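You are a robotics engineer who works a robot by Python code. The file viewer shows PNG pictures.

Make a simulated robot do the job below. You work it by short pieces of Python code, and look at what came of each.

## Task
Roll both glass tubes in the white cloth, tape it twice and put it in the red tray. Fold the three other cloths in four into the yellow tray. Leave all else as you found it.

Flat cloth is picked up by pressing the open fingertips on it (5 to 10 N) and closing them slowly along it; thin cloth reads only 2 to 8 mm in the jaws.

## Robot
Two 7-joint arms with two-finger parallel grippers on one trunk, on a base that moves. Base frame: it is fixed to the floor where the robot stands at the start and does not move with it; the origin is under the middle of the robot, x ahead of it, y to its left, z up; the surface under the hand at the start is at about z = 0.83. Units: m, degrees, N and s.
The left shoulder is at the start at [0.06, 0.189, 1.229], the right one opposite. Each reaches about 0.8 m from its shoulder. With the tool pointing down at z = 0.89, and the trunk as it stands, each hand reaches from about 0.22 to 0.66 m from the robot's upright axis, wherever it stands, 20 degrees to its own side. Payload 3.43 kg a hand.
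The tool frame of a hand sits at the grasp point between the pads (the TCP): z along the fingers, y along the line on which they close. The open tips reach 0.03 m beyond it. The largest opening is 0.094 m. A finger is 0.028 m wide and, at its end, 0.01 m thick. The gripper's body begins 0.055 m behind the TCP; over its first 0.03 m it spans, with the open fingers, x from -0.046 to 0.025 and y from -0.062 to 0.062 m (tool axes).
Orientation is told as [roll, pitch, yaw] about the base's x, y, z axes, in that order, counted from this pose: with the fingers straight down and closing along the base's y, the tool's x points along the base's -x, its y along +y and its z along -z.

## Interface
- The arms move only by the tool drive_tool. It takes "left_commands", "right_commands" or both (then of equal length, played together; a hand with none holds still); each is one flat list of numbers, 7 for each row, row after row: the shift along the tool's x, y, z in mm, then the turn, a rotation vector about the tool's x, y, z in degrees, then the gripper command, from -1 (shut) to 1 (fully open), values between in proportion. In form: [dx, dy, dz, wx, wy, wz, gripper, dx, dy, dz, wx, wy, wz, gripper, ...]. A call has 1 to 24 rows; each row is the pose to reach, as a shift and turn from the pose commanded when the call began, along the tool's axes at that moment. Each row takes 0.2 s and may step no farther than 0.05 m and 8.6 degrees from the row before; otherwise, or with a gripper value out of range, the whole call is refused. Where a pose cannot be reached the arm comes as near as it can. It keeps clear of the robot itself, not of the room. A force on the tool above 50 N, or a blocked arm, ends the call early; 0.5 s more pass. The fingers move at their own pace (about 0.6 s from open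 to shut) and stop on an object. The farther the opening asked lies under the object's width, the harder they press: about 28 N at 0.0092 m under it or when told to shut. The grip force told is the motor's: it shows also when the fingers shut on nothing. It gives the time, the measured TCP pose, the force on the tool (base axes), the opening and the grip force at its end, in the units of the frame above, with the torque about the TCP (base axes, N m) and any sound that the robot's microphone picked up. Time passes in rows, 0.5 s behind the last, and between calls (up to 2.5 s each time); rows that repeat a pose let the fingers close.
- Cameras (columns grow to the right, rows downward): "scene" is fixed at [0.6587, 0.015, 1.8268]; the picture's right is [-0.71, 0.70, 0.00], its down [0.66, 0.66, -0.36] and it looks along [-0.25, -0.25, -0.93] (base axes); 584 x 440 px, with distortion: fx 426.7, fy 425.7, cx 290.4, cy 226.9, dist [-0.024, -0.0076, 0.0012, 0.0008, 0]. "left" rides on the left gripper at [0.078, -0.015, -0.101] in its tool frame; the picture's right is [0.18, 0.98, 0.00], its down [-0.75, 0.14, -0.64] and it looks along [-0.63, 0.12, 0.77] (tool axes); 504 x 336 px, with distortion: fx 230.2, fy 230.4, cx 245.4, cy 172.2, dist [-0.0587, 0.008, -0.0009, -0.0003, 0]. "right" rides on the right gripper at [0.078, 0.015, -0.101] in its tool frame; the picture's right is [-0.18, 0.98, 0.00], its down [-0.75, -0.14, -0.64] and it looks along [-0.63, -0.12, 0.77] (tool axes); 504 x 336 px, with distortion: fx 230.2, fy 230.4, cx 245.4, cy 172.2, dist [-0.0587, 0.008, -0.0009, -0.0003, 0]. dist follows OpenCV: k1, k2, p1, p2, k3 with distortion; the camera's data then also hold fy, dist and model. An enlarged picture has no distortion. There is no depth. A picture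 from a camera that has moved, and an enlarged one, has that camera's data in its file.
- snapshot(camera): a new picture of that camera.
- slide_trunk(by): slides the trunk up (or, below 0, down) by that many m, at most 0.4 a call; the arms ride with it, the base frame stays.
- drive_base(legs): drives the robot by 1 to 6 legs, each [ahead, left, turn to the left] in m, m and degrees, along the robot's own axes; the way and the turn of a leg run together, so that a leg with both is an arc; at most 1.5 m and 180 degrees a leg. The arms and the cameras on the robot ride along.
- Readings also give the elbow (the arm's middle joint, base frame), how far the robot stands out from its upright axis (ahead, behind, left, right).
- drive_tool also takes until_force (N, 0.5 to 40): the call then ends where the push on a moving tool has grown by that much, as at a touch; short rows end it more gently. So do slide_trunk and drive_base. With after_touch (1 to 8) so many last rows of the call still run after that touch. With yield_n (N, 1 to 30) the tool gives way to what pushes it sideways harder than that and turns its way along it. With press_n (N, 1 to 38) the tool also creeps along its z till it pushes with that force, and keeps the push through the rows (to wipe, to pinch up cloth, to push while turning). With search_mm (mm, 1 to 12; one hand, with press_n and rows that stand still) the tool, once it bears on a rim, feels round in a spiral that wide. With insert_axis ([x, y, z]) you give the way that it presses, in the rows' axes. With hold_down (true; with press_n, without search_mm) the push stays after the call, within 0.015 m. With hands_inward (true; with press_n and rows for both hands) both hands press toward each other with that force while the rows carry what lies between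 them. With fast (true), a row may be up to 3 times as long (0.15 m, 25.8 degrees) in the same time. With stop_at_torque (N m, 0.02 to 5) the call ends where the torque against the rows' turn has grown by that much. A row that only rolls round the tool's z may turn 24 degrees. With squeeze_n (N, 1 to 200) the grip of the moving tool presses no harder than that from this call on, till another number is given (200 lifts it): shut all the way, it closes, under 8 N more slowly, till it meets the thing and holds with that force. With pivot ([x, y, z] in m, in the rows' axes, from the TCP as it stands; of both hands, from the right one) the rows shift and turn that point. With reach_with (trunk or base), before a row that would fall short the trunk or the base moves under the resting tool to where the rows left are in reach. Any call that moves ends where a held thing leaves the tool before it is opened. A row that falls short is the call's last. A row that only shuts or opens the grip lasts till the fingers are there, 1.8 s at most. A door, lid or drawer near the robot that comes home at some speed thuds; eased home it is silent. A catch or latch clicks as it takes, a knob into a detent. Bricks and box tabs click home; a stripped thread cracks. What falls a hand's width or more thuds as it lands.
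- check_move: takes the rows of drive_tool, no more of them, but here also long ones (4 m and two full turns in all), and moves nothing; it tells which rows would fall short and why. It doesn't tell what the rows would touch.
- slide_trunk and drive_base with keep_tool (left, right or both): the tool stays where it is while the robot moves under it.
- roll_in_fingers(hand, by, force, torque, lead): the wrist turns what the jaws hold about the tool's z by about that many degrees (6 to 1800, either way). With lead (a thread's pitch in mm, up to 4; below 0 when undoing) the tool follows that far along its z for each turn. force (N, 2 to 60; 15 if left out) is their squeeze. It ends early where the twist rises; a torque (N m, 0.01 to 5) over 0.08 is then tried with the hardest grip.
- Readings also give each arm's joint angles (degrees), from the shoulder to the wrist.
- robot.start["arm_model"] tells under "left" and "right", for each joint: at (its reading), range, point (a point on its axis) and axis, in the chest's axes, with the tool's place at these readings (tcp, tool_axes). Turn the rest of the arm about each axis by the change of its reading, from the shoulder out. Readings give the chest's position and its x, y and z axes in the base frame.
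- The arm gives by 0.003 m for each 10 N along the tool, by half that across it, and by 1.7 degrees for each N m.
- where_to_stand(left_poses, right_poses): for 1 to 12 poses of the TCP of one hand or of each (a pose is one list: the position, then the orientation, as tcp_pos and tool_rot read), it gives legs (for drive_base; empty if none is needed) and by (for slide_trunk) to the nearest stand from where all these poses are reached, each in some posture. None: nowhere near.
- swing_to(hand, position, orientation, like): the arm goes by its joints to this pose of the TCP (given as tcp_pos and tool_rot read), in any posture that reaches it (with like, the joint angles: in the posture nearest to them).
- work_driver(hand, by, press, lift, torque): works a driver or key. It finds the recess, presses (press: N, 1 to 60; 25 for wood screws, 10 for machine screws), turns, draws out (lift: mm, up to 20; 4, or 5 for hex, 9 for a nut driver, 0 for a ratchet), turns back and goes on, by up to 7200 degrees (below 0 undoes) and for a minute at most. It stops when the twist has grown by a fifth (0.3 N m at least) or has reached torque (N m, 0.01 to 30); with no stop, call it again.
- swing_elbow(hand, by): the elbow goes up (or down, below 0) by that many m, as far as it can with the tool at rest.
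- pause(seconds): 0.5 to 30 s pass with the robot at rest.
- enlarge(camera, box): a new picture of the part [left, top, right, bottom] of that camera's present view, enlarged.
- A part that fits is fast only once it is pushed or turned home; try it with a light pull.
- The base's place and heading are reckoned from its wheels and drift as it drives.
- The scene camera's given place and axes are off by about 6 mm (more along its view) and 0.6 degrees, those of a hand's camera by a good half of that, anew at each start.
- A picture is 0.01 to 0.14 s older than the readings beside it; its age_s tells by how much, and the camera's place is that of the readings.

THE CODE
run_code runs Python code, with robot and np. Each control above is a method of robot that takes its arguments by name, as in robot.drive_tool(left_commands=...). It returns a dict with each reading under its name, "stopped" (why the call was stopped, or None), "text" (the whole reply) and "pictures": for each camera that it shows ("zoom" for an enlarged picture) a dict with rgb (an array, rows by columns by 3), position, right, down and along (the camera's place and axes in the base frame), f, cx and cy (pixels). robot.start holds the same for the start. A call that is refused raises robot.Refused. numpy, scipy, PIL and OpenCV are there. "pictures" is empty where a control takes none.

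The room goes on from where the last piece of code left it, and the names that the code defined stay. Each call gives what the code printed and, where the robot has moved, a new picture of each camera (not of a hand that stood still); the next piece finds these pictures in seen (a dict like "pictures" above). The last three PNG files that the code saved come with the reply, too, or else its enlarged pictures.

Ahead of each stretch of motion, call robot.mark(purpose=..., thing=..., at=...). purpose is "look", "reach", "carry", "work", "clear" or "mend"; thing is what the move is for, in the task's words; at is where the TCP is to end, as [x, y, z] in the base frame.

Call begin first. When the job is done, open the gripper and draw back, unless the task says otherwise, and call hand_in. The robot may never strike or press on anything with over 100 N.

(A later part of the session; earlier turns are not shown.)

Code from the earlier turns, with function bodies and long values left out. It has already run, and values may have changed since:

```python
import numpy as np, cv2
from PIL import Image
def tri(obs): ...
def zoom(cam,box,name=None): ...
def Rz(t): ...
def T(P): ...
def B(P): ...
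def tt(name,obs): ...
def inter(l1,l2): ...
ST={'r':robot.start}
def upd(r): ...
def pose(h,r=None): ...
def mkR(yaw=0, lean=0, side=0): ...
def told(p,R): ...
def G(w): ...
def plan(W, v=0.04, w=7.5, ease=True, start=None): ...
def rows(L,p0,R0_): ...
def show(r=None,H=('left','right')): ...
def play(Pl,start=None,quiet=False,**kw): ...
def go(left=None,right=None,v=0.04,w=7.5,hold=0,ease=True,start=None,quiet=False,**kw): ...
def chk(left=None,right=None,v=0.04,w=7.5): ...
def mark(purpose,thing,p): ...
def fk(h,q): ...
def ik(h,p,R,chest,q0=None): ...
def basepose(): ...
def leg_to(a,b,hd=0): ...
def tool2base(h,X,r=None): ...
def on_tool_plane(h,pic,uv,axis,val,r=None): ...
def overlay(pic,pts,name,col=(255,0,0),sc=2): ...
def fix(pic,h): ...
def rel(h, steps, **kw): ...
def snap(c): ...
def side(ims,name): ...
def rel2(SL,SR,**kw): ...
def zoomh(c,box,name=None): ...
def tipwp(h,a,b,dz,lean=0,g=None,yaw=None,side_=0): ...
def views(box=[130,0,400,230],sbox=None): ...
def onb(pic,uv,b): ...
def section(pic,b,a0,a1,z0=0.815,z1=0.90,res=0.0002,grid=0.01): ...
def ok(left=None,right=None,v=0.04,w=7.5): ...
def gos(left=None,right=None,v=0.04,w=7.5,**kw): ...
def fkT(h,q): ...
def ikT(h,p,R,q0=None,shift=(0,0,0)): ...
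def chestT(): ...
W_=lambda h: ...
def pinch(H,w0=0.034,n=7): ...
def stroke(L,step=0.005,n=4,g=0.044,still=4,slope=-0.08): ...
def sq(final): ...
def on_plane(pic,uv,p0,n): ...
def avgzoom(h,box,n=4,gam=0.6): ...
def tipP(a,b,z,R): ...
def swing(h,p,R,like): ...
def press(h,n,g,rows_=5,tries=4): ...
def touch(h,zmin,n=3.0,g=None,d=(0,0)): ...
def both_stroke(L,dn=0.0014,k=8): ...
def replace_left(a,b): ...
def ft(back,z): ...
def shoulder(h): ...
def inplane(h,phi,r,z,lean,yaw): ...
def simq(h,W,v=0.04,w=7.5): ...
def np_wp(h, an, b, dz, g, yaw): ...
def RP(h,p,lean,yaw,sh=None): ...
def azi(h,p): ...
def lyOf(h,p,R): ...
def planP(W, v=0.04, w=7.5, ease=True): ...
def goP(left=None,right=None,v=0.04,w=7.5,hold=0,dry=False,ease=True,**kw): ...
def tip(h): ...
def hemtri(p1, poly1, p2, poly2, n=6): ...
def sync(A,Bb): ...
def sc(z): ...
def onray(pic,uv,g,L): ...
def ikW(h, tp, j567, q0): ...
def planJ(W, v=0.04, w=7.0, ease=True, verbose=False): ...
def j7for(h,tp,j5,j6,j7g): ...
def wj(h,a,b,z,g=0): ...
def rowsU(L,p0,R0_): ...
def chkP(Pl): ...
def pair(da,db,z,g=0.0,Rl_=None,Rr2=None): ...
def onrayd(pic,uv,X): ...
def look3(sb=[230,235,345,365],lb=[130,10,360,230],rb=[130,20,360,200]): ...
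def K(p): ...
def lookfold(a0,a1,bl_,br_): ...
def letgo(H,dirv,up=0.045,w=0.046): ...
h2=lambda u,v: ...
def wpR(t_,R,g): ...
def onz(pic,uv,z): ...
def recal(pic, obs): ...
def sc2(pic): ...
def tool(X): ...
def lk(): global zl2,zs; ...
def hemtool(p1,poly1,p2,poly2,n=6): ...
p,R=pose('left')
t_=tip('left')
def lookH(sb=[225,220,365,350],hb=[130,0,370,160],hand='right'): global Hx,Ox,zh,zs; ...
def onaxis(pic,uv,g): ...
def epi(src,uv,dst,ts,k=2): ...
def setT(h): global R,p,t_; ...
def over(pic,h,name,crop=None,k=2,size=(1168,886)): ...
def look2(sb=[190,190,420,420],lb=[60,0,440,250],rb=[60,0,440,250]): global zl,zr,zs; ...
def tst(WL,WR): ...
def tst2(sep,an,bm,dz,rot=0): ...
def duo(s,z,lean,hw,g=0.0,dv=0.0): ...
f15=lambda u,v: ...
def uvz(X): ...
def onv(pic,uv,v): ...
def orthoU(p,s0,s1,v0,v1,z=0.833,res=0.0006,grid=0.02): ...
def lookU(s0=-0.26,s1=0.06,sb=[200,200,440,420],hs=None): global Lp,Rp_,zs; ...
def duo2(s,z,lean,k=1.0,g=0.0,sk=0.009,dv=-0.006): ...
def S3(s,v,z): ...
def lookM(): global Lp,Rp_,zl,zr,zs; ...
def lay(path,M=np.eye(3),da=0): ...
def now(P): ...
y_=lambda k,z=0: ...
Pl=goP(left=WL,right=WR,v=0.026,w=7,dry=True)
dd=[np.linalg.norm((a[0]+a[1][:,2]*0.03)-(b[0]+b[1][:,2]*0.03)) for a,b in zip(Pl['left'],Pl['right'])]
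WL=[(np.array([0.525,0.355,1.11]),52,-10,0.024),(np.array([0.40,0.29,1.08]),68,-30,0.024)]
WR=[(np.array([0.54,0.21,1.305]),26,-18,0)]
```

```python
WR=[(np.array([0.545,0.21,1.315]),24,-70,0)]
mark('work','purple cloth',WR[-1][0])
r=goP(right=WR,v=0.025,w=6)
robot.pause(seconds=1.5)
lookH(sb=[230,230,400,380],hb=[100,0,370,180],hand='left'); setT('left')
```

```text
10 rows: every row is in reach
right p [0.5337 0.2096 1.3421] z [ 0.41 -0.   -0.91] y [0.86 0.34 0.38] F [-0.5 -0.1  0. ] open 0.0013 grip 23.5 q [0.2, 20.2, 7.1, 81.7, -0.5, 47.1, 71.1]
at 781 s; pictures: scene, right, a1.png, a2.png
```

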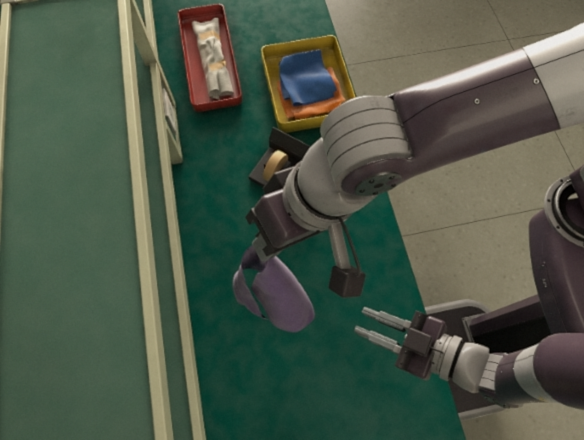

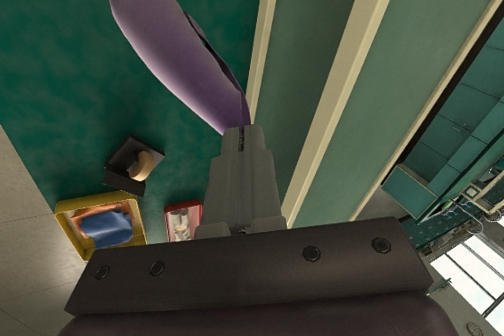

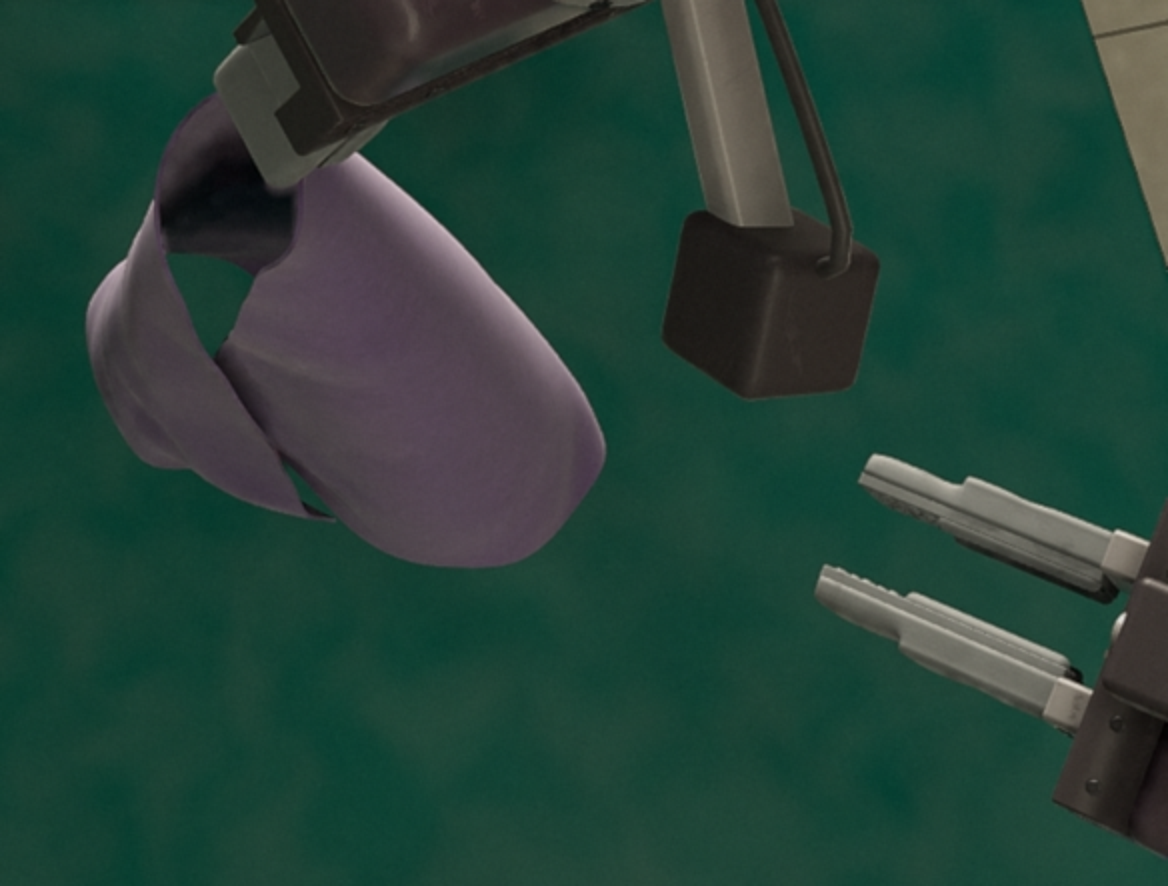

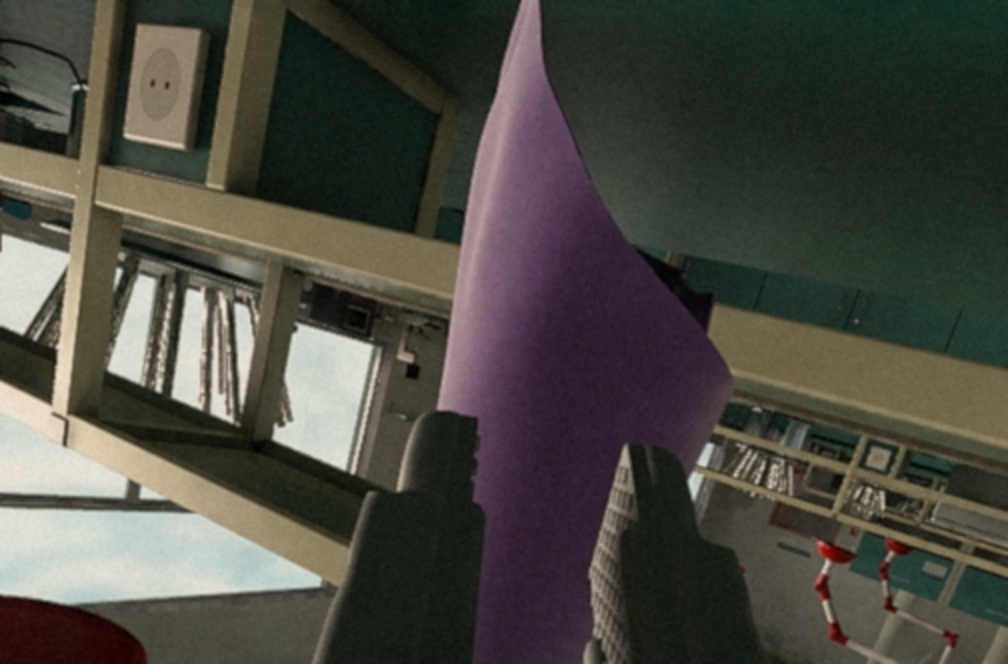

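```python
zs0=sc(zoom('scene',[230,230,400,380])); _,Dsc=recal(zs0,[(h2((862+838)/2,(485+567)/2),t_+R@[-0.014,0,0])]); print(Dsc); zs=sc2(zs0)
Wc=T(tt('W',[(zs,h2(335,520)),(zh,h2(712,294))])); print(np.linalg.norm(Wc-tip('right')))
hemtri(zh,[h2(735,378),h2(690,310),h2(620,230),h2(570,130),h2(540,40)],zs,[h2(340,520),h2(400,558),h2(480,568),h2(550,540),h2(605,455)],n=6)
z1=sc2(sc(zoom('scene',[245,290,305,340]))); z2=zoomh('left',[255,55,315,110])
Image.fromarray(z1['rgb']).resize((1168,886)).save('a1.png'); Image.fromarray(np.clip(z2['rgb'].astype(float)**0.6*255**0.4,0,255).astype(np.uint8)).resize((1008,664)).save('a2.png')
```

```text
[ 0.0059  0.0026 -0.0014]
W [0.5526 0.2479 1.0108] [array([-0.6,  3.8]), array([-3.4, -0.5])]
0.3063807597609228
[367. 189.] [0.535 0.27  1.037] 16.0
[345. 156.] [0.496 0.269 1.026] 0.4
[320. 126.] [0.477 0.258 1.018] 0.4
[299.  93.] [0.466 0.246 1.007] 0.4
[282.  57.] [0.459 0.238 0.994] 10.8
[270.  20.] [0.456 0.233 0.98 ] 27.6
at 784 s; pictures: a1.png, a2.png
```

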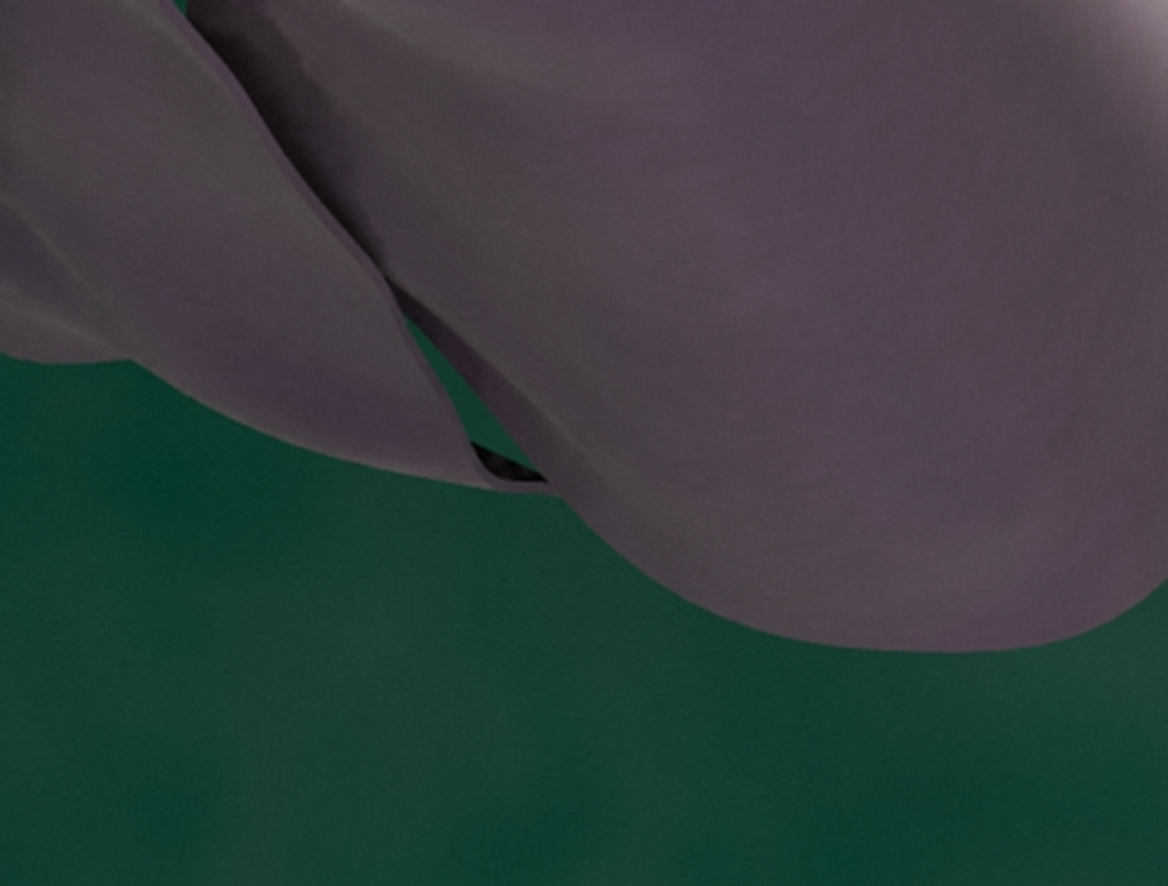

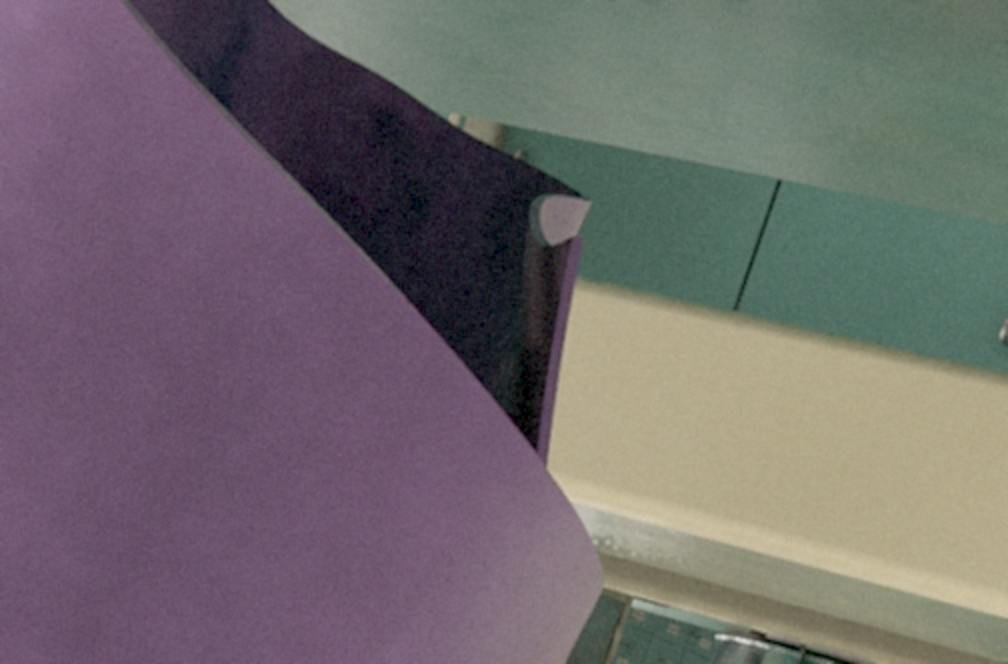

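```python
Rq=Rz(-42)@mkR(-14,28); WR=[wpR([0.545,0.215,1.325],Rq,0)]
print(ikT('right',*WR[0][:2],np.array(ST['r']['right_joint angles'])))
mark('work','purple cloth',WR[-1][0])
r=gos(right=WR,v=0.02,w=4)
robot.pause(seconds=1.5)
lookH(sb=[230,230,400,380],hb=[100,0,370,180],hand='left'); setT('left')
```

```text
(array([-10.,  32., -12.,  90., -27.,  53.,  79.]), 8.7)
8 rows: right hand would fall short: row 7, 8 (row 7: joint 6 at its end (1 is at the shoulder); short by 0.003 m and 3.0 degrees; another posture of the arm reaches the last pose; with reach_with the robot looks for a place from which the rows are in reach)
Traceback (most recent call last):
  File "code340", line 4, in <module>
    r=gos(right=WR,v=0.02,w=4)
  File "code30", line 5, in gos
    if not ok(left,right,v,w): raise RuntimeError('not in reach, nothing moved')
                               ^^^^^^^^^^^^^^^^^^^^^^^^^^^^^^^^^^^^^^^^^^^^^^^^^
RuntimeError: not in reach, nothing moved
at 785 s; pictures: scene
```

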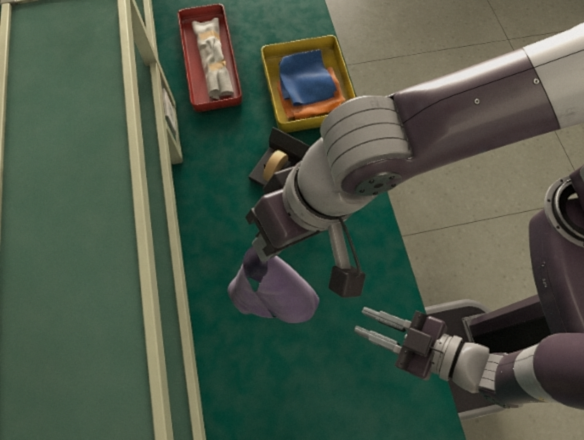

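```python
ims=[]
for i in range(6):
    robot.pause(seconds=0.7); ims.append(Image.fromarray(zoom('scene',[220,245,340,350])['rgb']).resize((438,332)))
I=Image.new('RGB',(1314,664))
for i,m in enumerate(ims): I.paste(m,(438*(i%3),332*(i//3)))
I.save('a3.png')
lookH(sb=[230,230,400,380],hb=[100,0,370,180],hand='left'); setT('left')
```

```text
at 791 s; pictures: scene, a3.png, a1.png, a2.png
```

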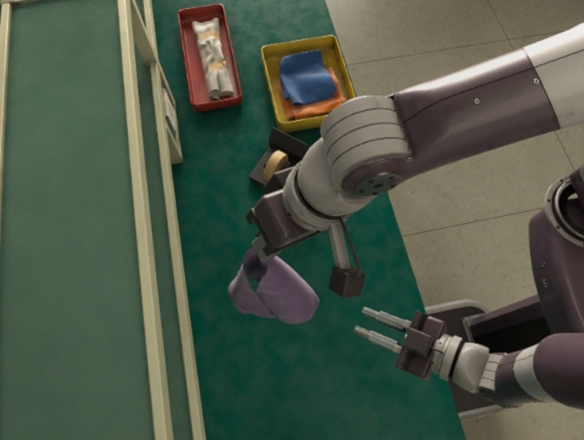

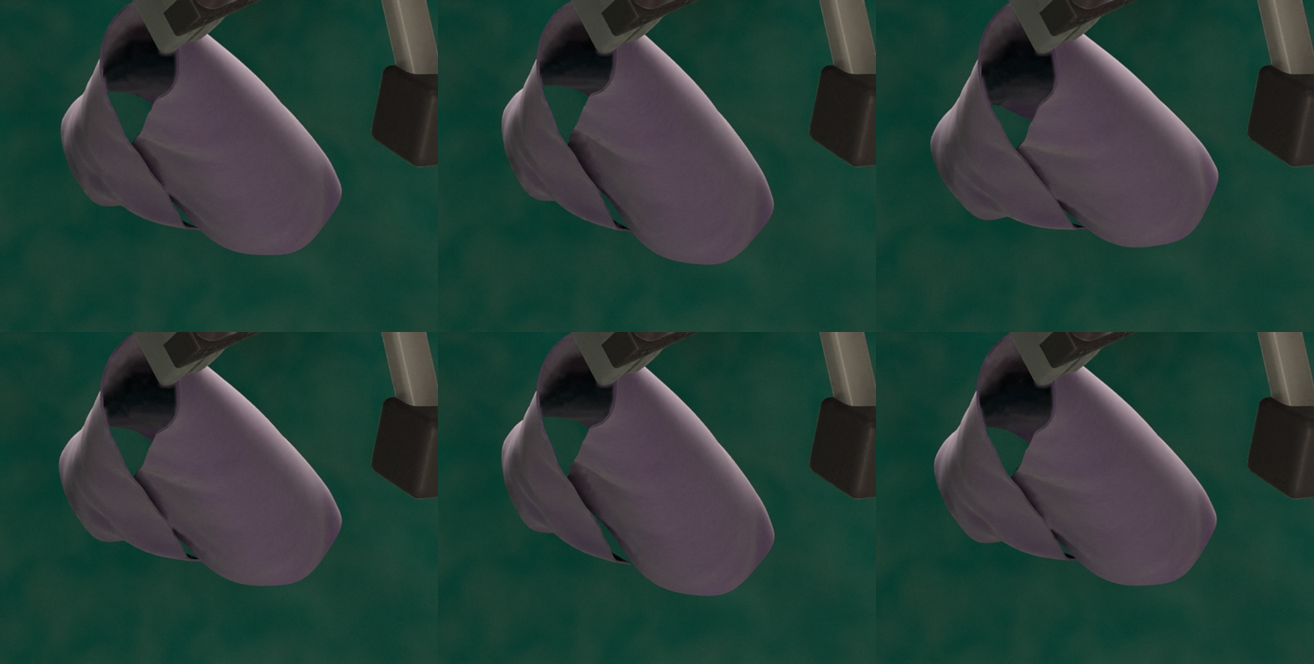

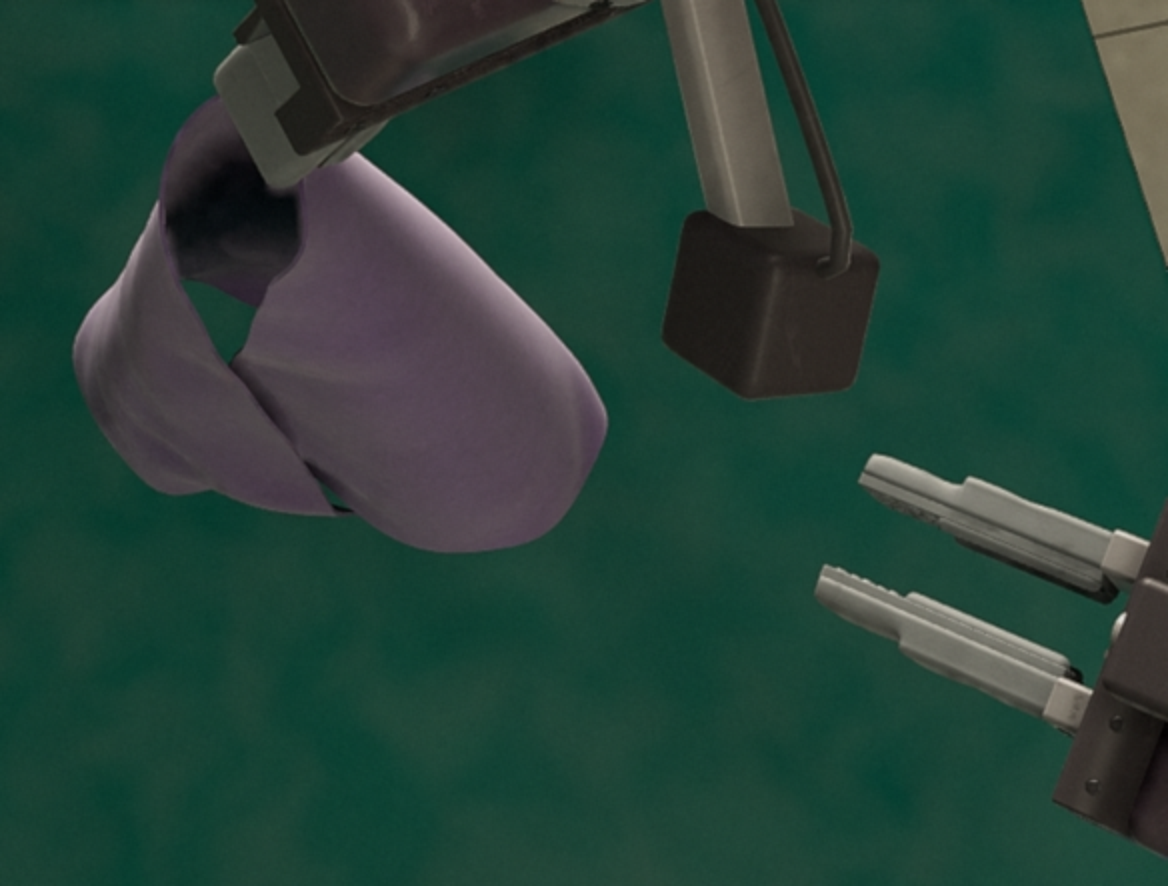

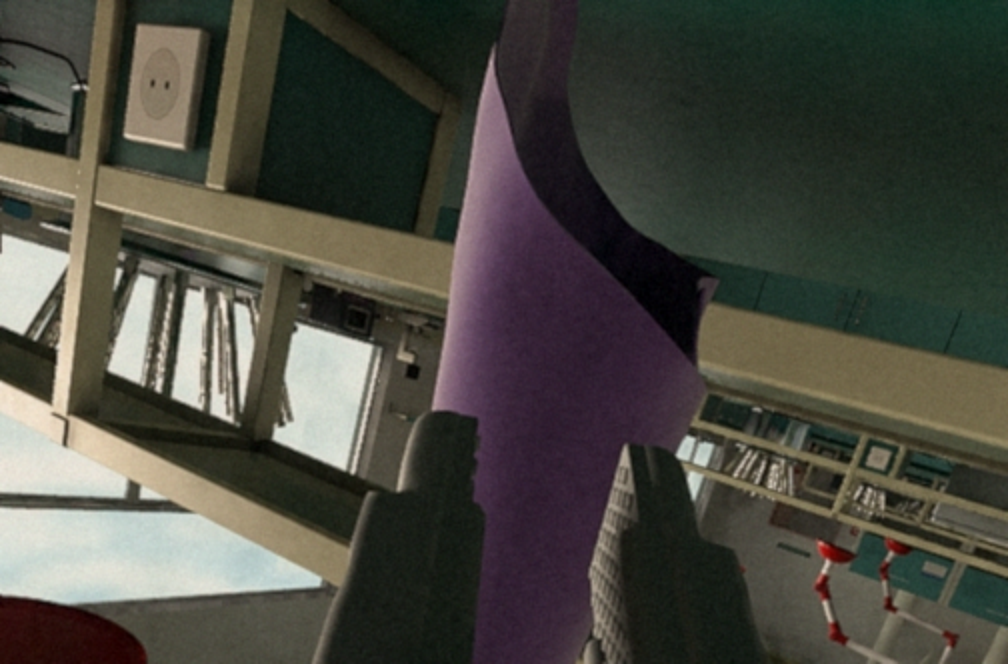

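```python
qR=np.array(ST['r']['right_joint angles']); qL=np.array(ST['r']['left_joint angles'])
for hp in ([0.53,0.21,1.30],[0.52,0.21,1.28],[0.53,0.15,1.29]):
    for az,ln in ((-42,28),(-45,34),(-45,40)):
        Rq=Rz(az)@mkR(-10,ln); print(hp,az,ln,ikT('right',*wpR(hp,Rq,0)[:2],qR))
for c in ([0.47,0.24,1.0],[0.47,0.18,0.99]):
    for az in (-10,0,10):
        for ln in (75,90): print(c,az,ln,ikT('left',*wpR(c,Rz(az)@mkR(0,ln),0)[:2],qL))
```

```text
[0.53, 0.21, 1.3] -42 28 (array([-10.,  21.,   9.,  82., -28.,  53.,  77.]), 0.0)
[0.53, 0.21, 1.3] -45 34 (array([-12.,  20.,  12.,  84., -37.,  52.,  89.]), 0.0)
[0.53, 0.21, 1.3] -45 40 (array([-15.,  17.,  16.,  86., -47.,  50.,  98.]), 0.0)
[0.52, 0.21, 1.28] -42 28 (array([-10.,  20.,  12.,  86., -30.,  49.,  80.]), 0.0)
[0.52, 0.21, 1.28] -45 34 (array([-13.,  18.,  15.,  87., -40.,  48.,  92.]), 0.0)
[0.52, 0.21, 1.28] -45 40 (array([-15.,  15.,  20.,  88., -50.,  47., 103.]), 0.0)
[0.53, 0.15, 1.29] -42 28 (array([ -2.,  20.,  10.,  85., -27.,  47.,  70.]), 0.0)
[0.53, 0.15, 1.29] -45 34 (array([ -4.,  18.,  14.,  87., -37.,  45.,  83.]), 0.0)
[0.53, 0.15, 1.29] -45 40 (array([ -6.,  14.,  19.,  88., -48.,  43.,  94.]), 0.0)
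[0.47, 0.24, 1.0] -10 75 (array([-54.,  67.,  30.,  73.,  45., -68.,  -7.]), 0.0)
[0.47, 0.24, 1.0] -10 90 (array([-55.,  79.,  28.,  63.,  44., -83.,  -6.]), 0.0)
[0.47, 0.24, 1.0] 0 75 (array([-58.,  71.,  24.,  69.,  61., -67., -14.]), 0.0)
[0.47, 0.24, 1.0] 0 90 (array([-59.,  84.,  23.,  58.,  59., -82., -13.]), 0.0)
[0.47, 0.24, 1.0] 10 75 (array([-60.,  77.,  18.,  62.,  76., -68., -23.]), 0.0)
[0.47, 0.24, 1.0] 10 90 (array([-61.,  91.,  15.,  50.,  72., -82., -23.]), 0.0)
[0.47, 0.18, 0.99] -10 75 (array([-59.,  76.,  21.,  63.,  54., -63., -16.]), 0.0)
[0.47, 0.18, 0.99] -10 90 (array([-60.,  89.,  18.,  53.,  50., -77., -15.]), 0.0)
[0.47, 0.18, 0.99] 0 75 (array([-62.,  83.,  15.,  56.,  70., -64., -26.]), 0.0)
[0.47, 0.18, 0.99] 0 90 (array([-63.,  97.,  10.,  44.,  65., -77., -26.]), 0.0)
[0.47, 0.18, 0.99] 10 75 (array([-64.,  92.,   7.,  45.,  85., -68., -38.]), 0.0)
[0.47, 0.18, 0.99] 10 90 (array([-64., 115.,  -6.,  26.,  78., -79., -43.]), 0.0)
at 791 s; pictures: none, as the robot has not moved
```

```python
Rq=Rz(-45)@mkR(-10,34); WR=[wpR([0.535,0.175,1.298],Rq,0)]
mark('work','purple cloth',WR[-1][0])
r=gos(right=WR,v=0.012,w=3)
robot.pause(seconds=2.5)
lookH(sb=[230,210,400,380],hb=[100,0,370,180],hand='left'); setT('left')
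```

```text
12 rows: every row is in reach
right p [0.5232 0.188  1.3229] z [ 0.39 -0.39 -0.83] y [0.8 0.6 0.1] F [-0.6 -0.2  0.1] open 0.0013 grip 23.6 q [-7.7, 19.4, 11.1, 85.3, -36.5, 48.7, 84.2]
at 796 s; pictures: scene, right, a1.png, a2.png
```

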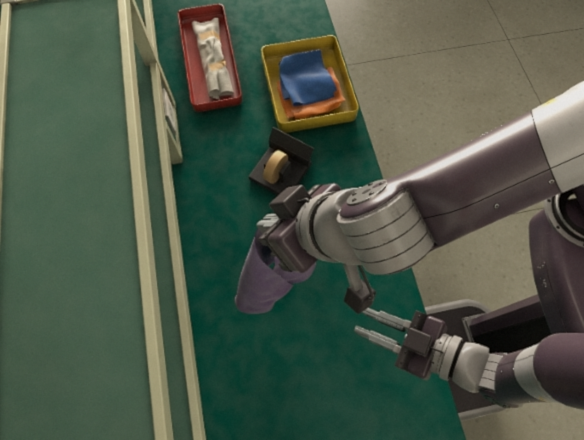

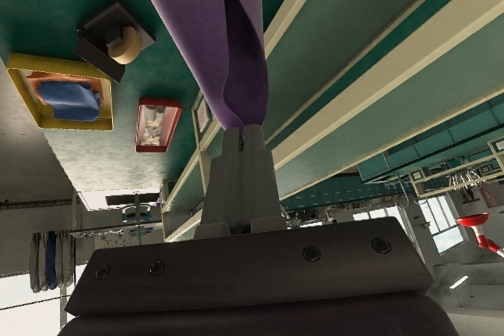

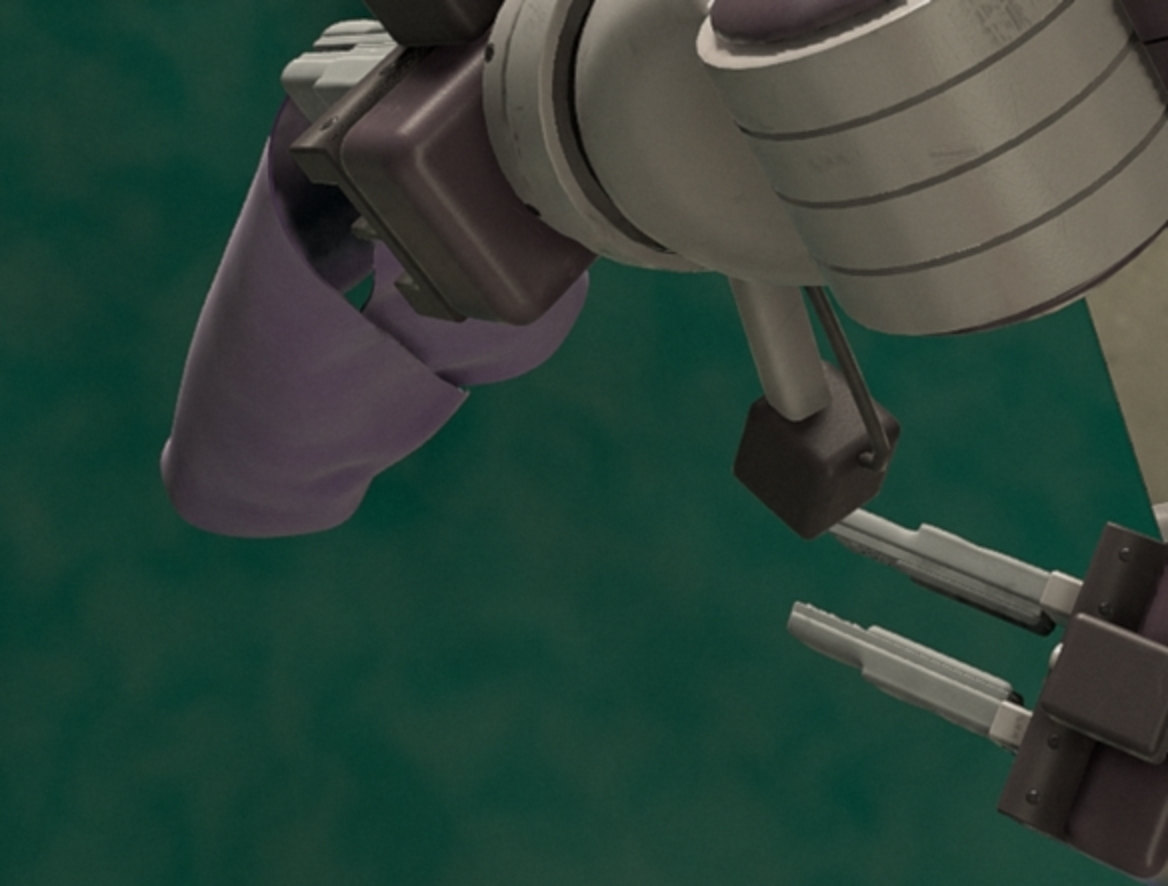

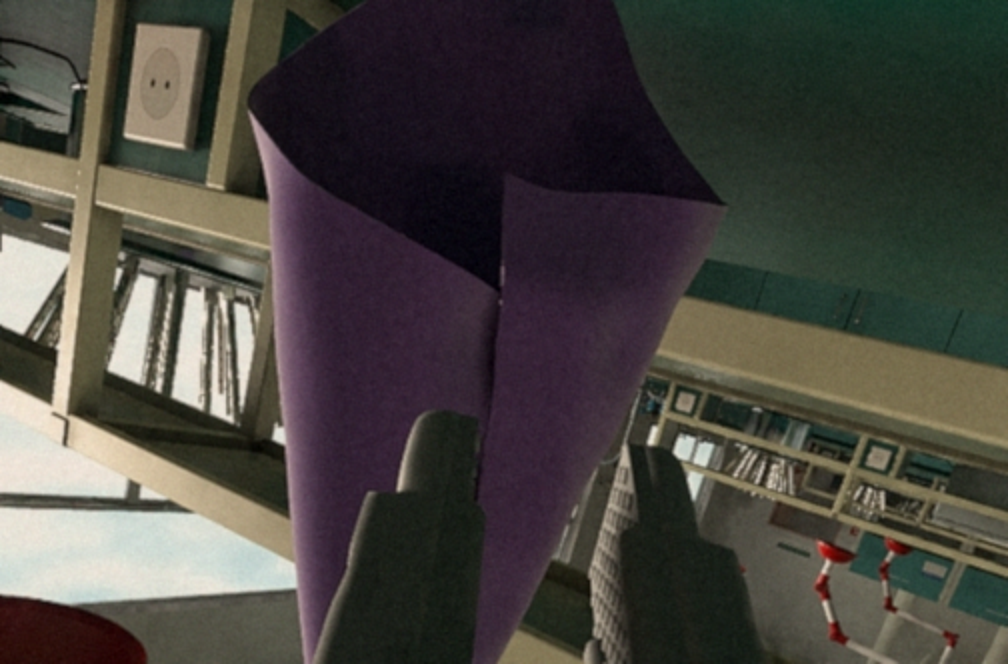

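```python
ims=[]
for i in range(6):
    robot.pause(seconds=0.6); ims.append(Image.fromarray(zoom('scene',[220,230,340,335])['rgb']).resize((438,332)))
I=Image.new('RGB',(1314,664))
for i,m in enumerate(ims): I.paste(m,(438*(i%3),332*(i//3)))
I.save('a3.png')
Wc=T(tt('W',[(zs,h2(468,393)),(zh,h2(505,173))])); print(np.linalg.norm(Wc-tip('right')))
hemtri(zh,[h2(505,173),h2(545,190),h2(640,192)],zs,[h2(468,393),h2(420,445),h2(375,475),h2(350,520),h2(290,537)],n=4)
hemtri(zh,[h2(498,292),h2(400,230),h2(305,175),h2(252,112)],zs,[h2(430,372),h2(470,386),h2(520,375),h2(565,340),h2(588,290)],n=6)
```

```text
W [0.5014 0.189  0.9979] [array([-0.3,  0.6]), array([-0.7, -0.1])]
0.30220024438221404
[252.  86.] [0.502 0.189 0.998] 0.1
[274.  95.] [0.515 0.198 0.997] 0.3
[297.  95.] [0.53  0.206 0.991] 0.3
[320.  96.] [0.546 0.215 0.984] 0.6
[249. 146.] [0.516 0.187 1.032] 4.4
[223. 129.] [0.48  0.192 1.03 ] 0.2
[197. 113.] [0.464 0.183 1.027] 0.1
[170.  97.] [0.454 0.17  1.024] 0.5
[146.  79.] [0.447 0.161 1.018] 14.2
[126.  56.] [0.442 0.156 1.009] 33.8
at 801 s; pictures: scene, a3.png
```

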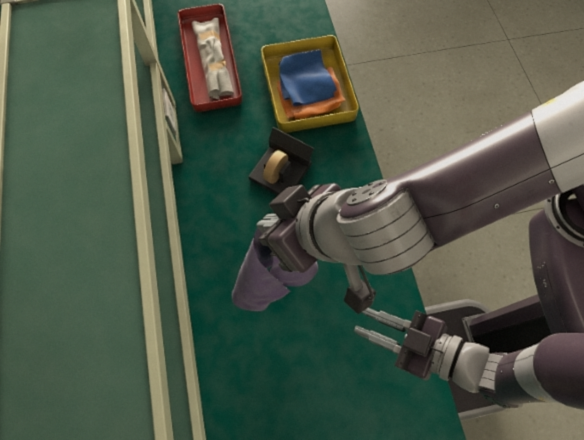

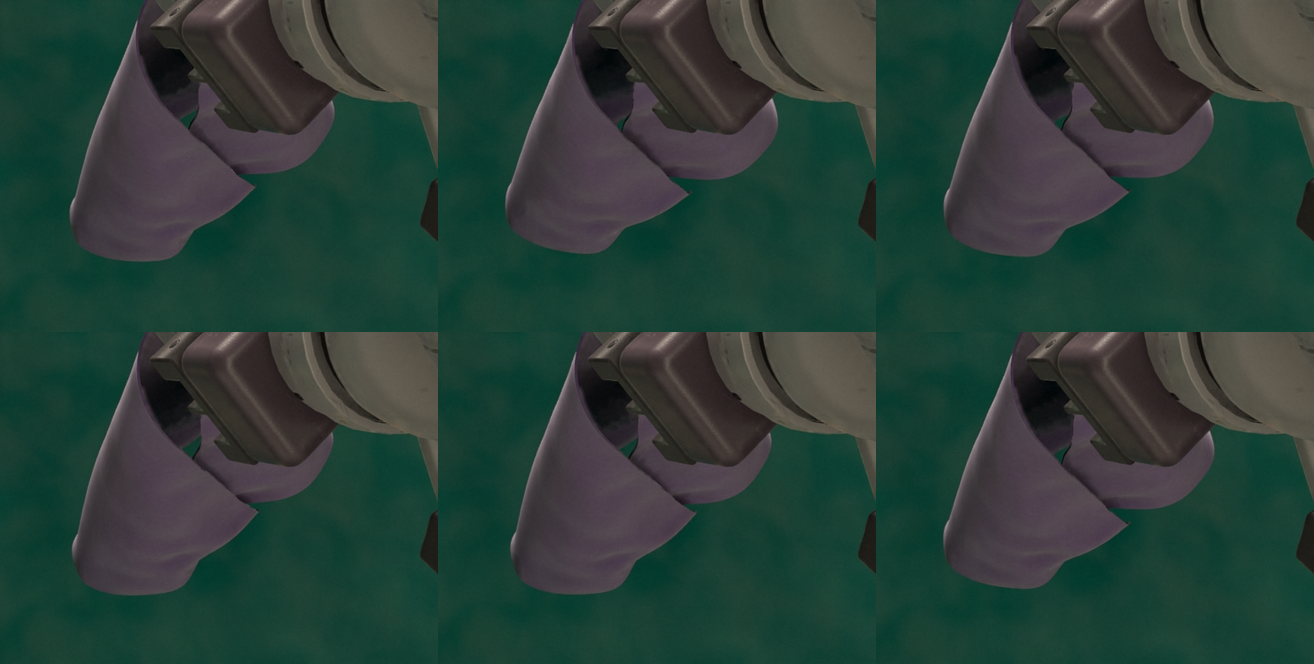

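```python
RL2=Rz(2)@mkR(0,90); Wm=Wc+[0.001,0.001,0]
pre=Wm+[-0.022,0.003,0.005]
WL=[wpR([0.425,0.225,1.012],Rz(-8)@mkR(0,86),0.026),wpR(pre,RL2,0.026)]
print(ikT('left',*wpR(pre+[0.042,0,0],RL2,0)[:2],np.array(ST['r']['left_joint angles'])))
chk(left=WL+[wpR(pre+[0.042,0,0],RL2,0.026)],v=0.02,w=6)
mark('reach','purple cloth',WL[-1][0])
r=gos(left=WL,v=0.02,w=6)
lookH(sb=[250,240,350,325],hb=[160,40,340,160],hand='left'); setT('left')
```

```text
(array([-57., 101.,   5.,  39.,  63., -72., -30.]), 0.0)
13 rows: left hand would fall short: row 9, 10, 11, 12 (row 9: the arm would meet the robot's body; short by 0.01 m and 1.0 degrees; the last pose is in reach with the trunk moved by -0.05 m; with reach_with the robot looks for a place from which the rows are in reach)
11 rows: left hand would fall short: row 10, 11 (row 10: the arm would meet the robot's body; short by 0.01 m and 1.0 degrees; the last pose is in reach with the trunk moved by -0.05 m; with reach_with the robot looks for a place from which the rows are in reach)
Traceback (most recent call last):
  File "code345", line 7, in <module>
    r=gos(left=WL,v=0.02,w=6)
  File "code30", line 5, in gos
    if not ok(left,right,v,w): raise RuntimeError('not in reach, nothing moved')
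                               ^^^^^^^^^^^^^^^^^^^^^^^^^^^^^^^^^^^^^^^^^^^^^^^^^
RuntimeError: not in reach, nothing moved
at 801 s; pictures: scene
```

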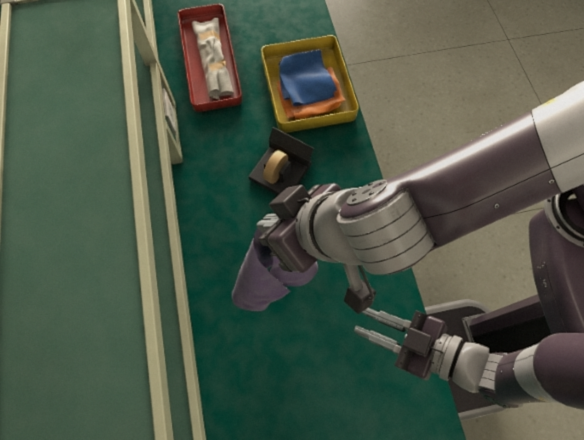

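```python
def tq(az,ln,db=0):
    Rq=Rz(az)@mkR(0,ln); z_=Rq[:,2]*[1,1,0]; z_/=np.linalg.norm(z_); Wq=Wm+[0,db,0]
    pre=Wq-z_*0.022+Rq[:,1]*0.004+[0,0,0.005]; tg=pre+z_*0.042
    WL=[wpR(pre-z_*0.05+Rq[:,1]*0.025+[0,0,0.008],Rz(az-10)@mkR(0,ln-3),0.026),wpR(pre,Rq,0.026),wpR(tg,Rq,0.026)]
    print(az,ln,db,end=' '); chk(left=WL,v=0.02,w=6); return WL
for az,ln,db in [(2,80,0),(-3,90,0),(-3,82,0),(-8,90,0),(2,90,0.04),(8,88,0.06),(8,88,0.09)]: tq(az,ln,db)
```

```text
2 80 0 13 rows: every row is in reach
-3 90 0 13 rows: every row is in reach
-3 82 0 12 rows: every row is in reach
-8 90 0 12 rows: every row is in reach
2 90 0.04 12 rows: every row is in reach
8 88 0.06 13 rows: every row is in reach
8 88 0.09 13 rows: every row is in reach
at 801 s; pictures: scene
```

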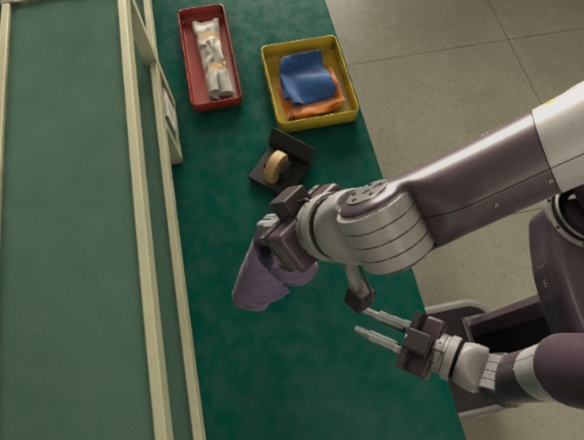

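```python
WL=tq(-3,90)
mark('reach','purple cloth',WL[1][0])
r=gos(left=WL[:2],v=0.02,w=6)
robot.pause(seconds=0.6)
lookH(sb=[250,240,350,325],hb=[160,40,340,160],hand='left'); setT('left')
```

```text
-3 90 0 13 rows: every row is in reach
10 rows: every row is in reach
left p [0.451  0.1967 1.0032] z [ 1.   -0.05  0.  ] y [ 0.05  1.   -0.  ] F [-0.6  0.1  0.4] open 0.0268 grip 0.1 q [-59.6, 90.6, 11.5, 56.4, 57.6, -78.2, -17.9]
at 805 s; pictures: scene, left, a1.png, a2.png
```

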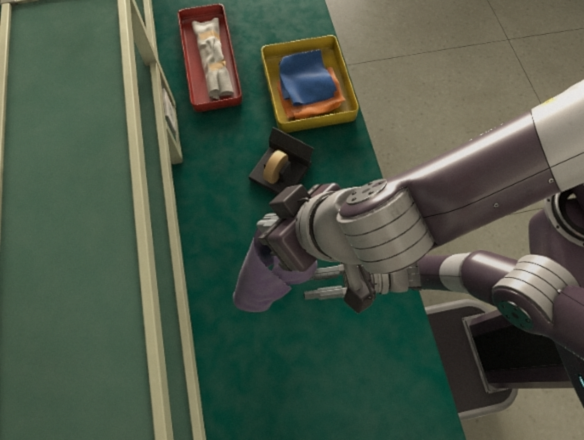

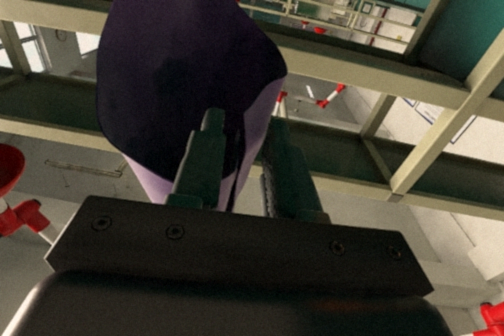

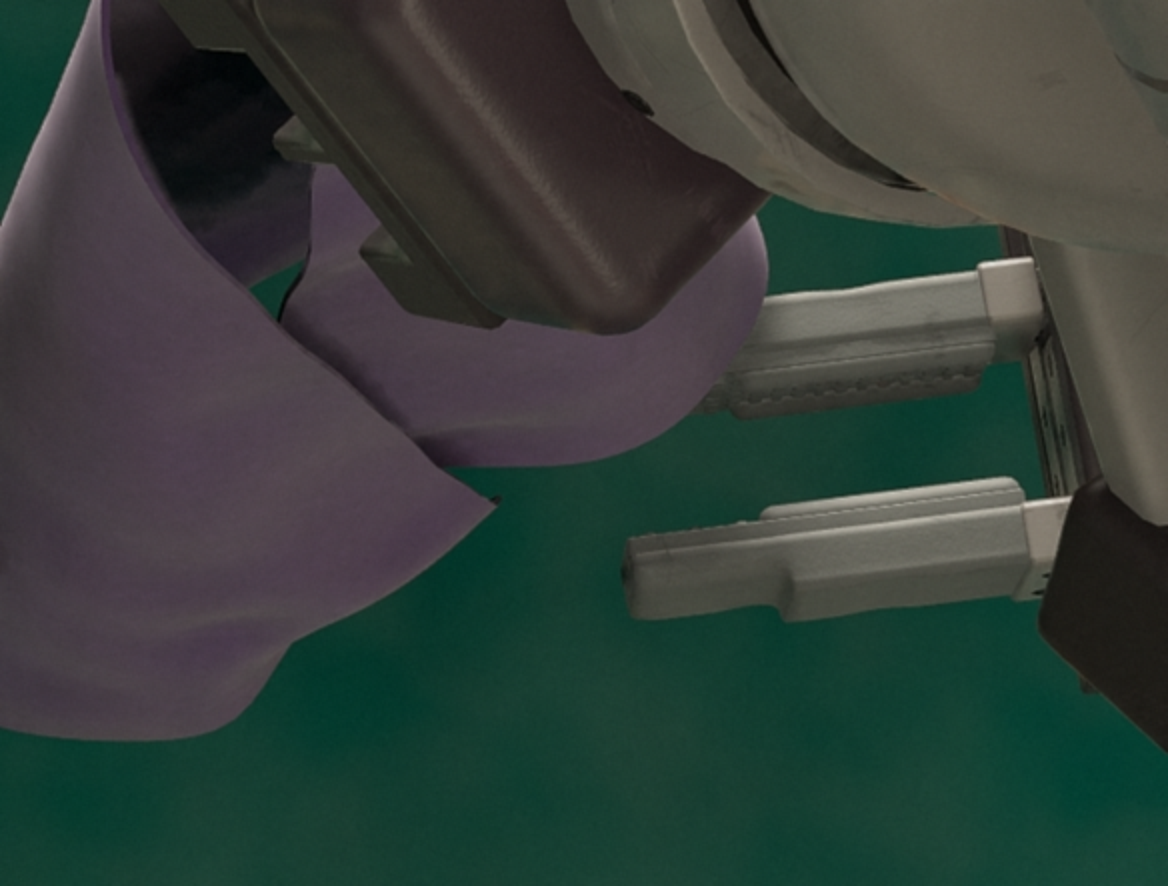

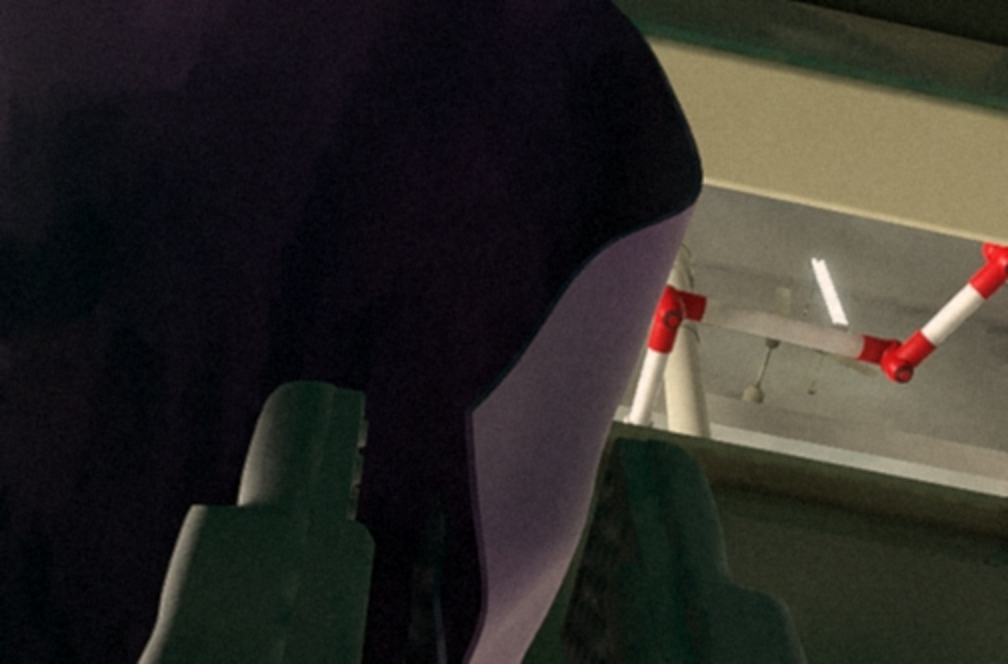

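```python
zs0=dict(zs); zs0['position']=np.array(zs['position'])-B(Dsc)
_,Dsc=recal(zs0,[(h2(630,539),t_+R@[-0.014,0.0144,0])]); print(Dsc); zs=sc2(zs0)
Wc=T(tt('W',[(zs,h2(498,500)),(zh,h2(467,412))])); e=tool(Wc)/1000; print(e)
hemtool(zh,[h2(467,412),h2(525,355),h2(585,262)],zs,[h2(498,500),h2(440,555),h2(370,603),h2(295,640)],n=3)
d=np.array([e[0]-0.0065,e[1]+0.005,e[2]+0.020]); print(d)
mark('reach','purple cloth',p+R@d)
r=rel('left',[(R@(d*[0.8,0.8,0.25]),0.027),(R@(d*[1,1,0.55]),0.027),(R@(d*[1,1,0.85]),0.027),(R@d,0.027)])
lookH(sb=[250,240,350,325],hb=[160,60,340,180],hand='left'); setT('left')
```

```text
[ 0.0051  0.0028 -0.001 ]
W [0.5032 0.1931 1.    ] [array([-0.2, -1.5]), array([ 2.1, -0.2])]
[ 0.0033 -0.0009  0.0223]
[466. 412.] [498. 500.] [0.503 0.193 1.   ] [ 3.3 -0.9 22.3] 4.0
[532. 342.] [443. 551.] [0.515 0.2   0.994] [ 9.5  6.6 33.9] 0.1
[584. 262.] [358. 608.] [0.533 0.206 0.987] [15.8 13.7 51.4] 0.2
[-0.0032  0.0041  0.0423]
left p [0.4939 0.198  1.0072] z [ 1.   -0.05  0.  ] y [ 0.05  1.   -0.  ] F [-0.6  0.1  0.6] open 0.0268 grip 0.0 q [-55.0, 94.1, 8.2, 50.4, 54.3, -73.4, -21.8]
at 807 s; pictures: scene, left, a1.png, a2.png
```

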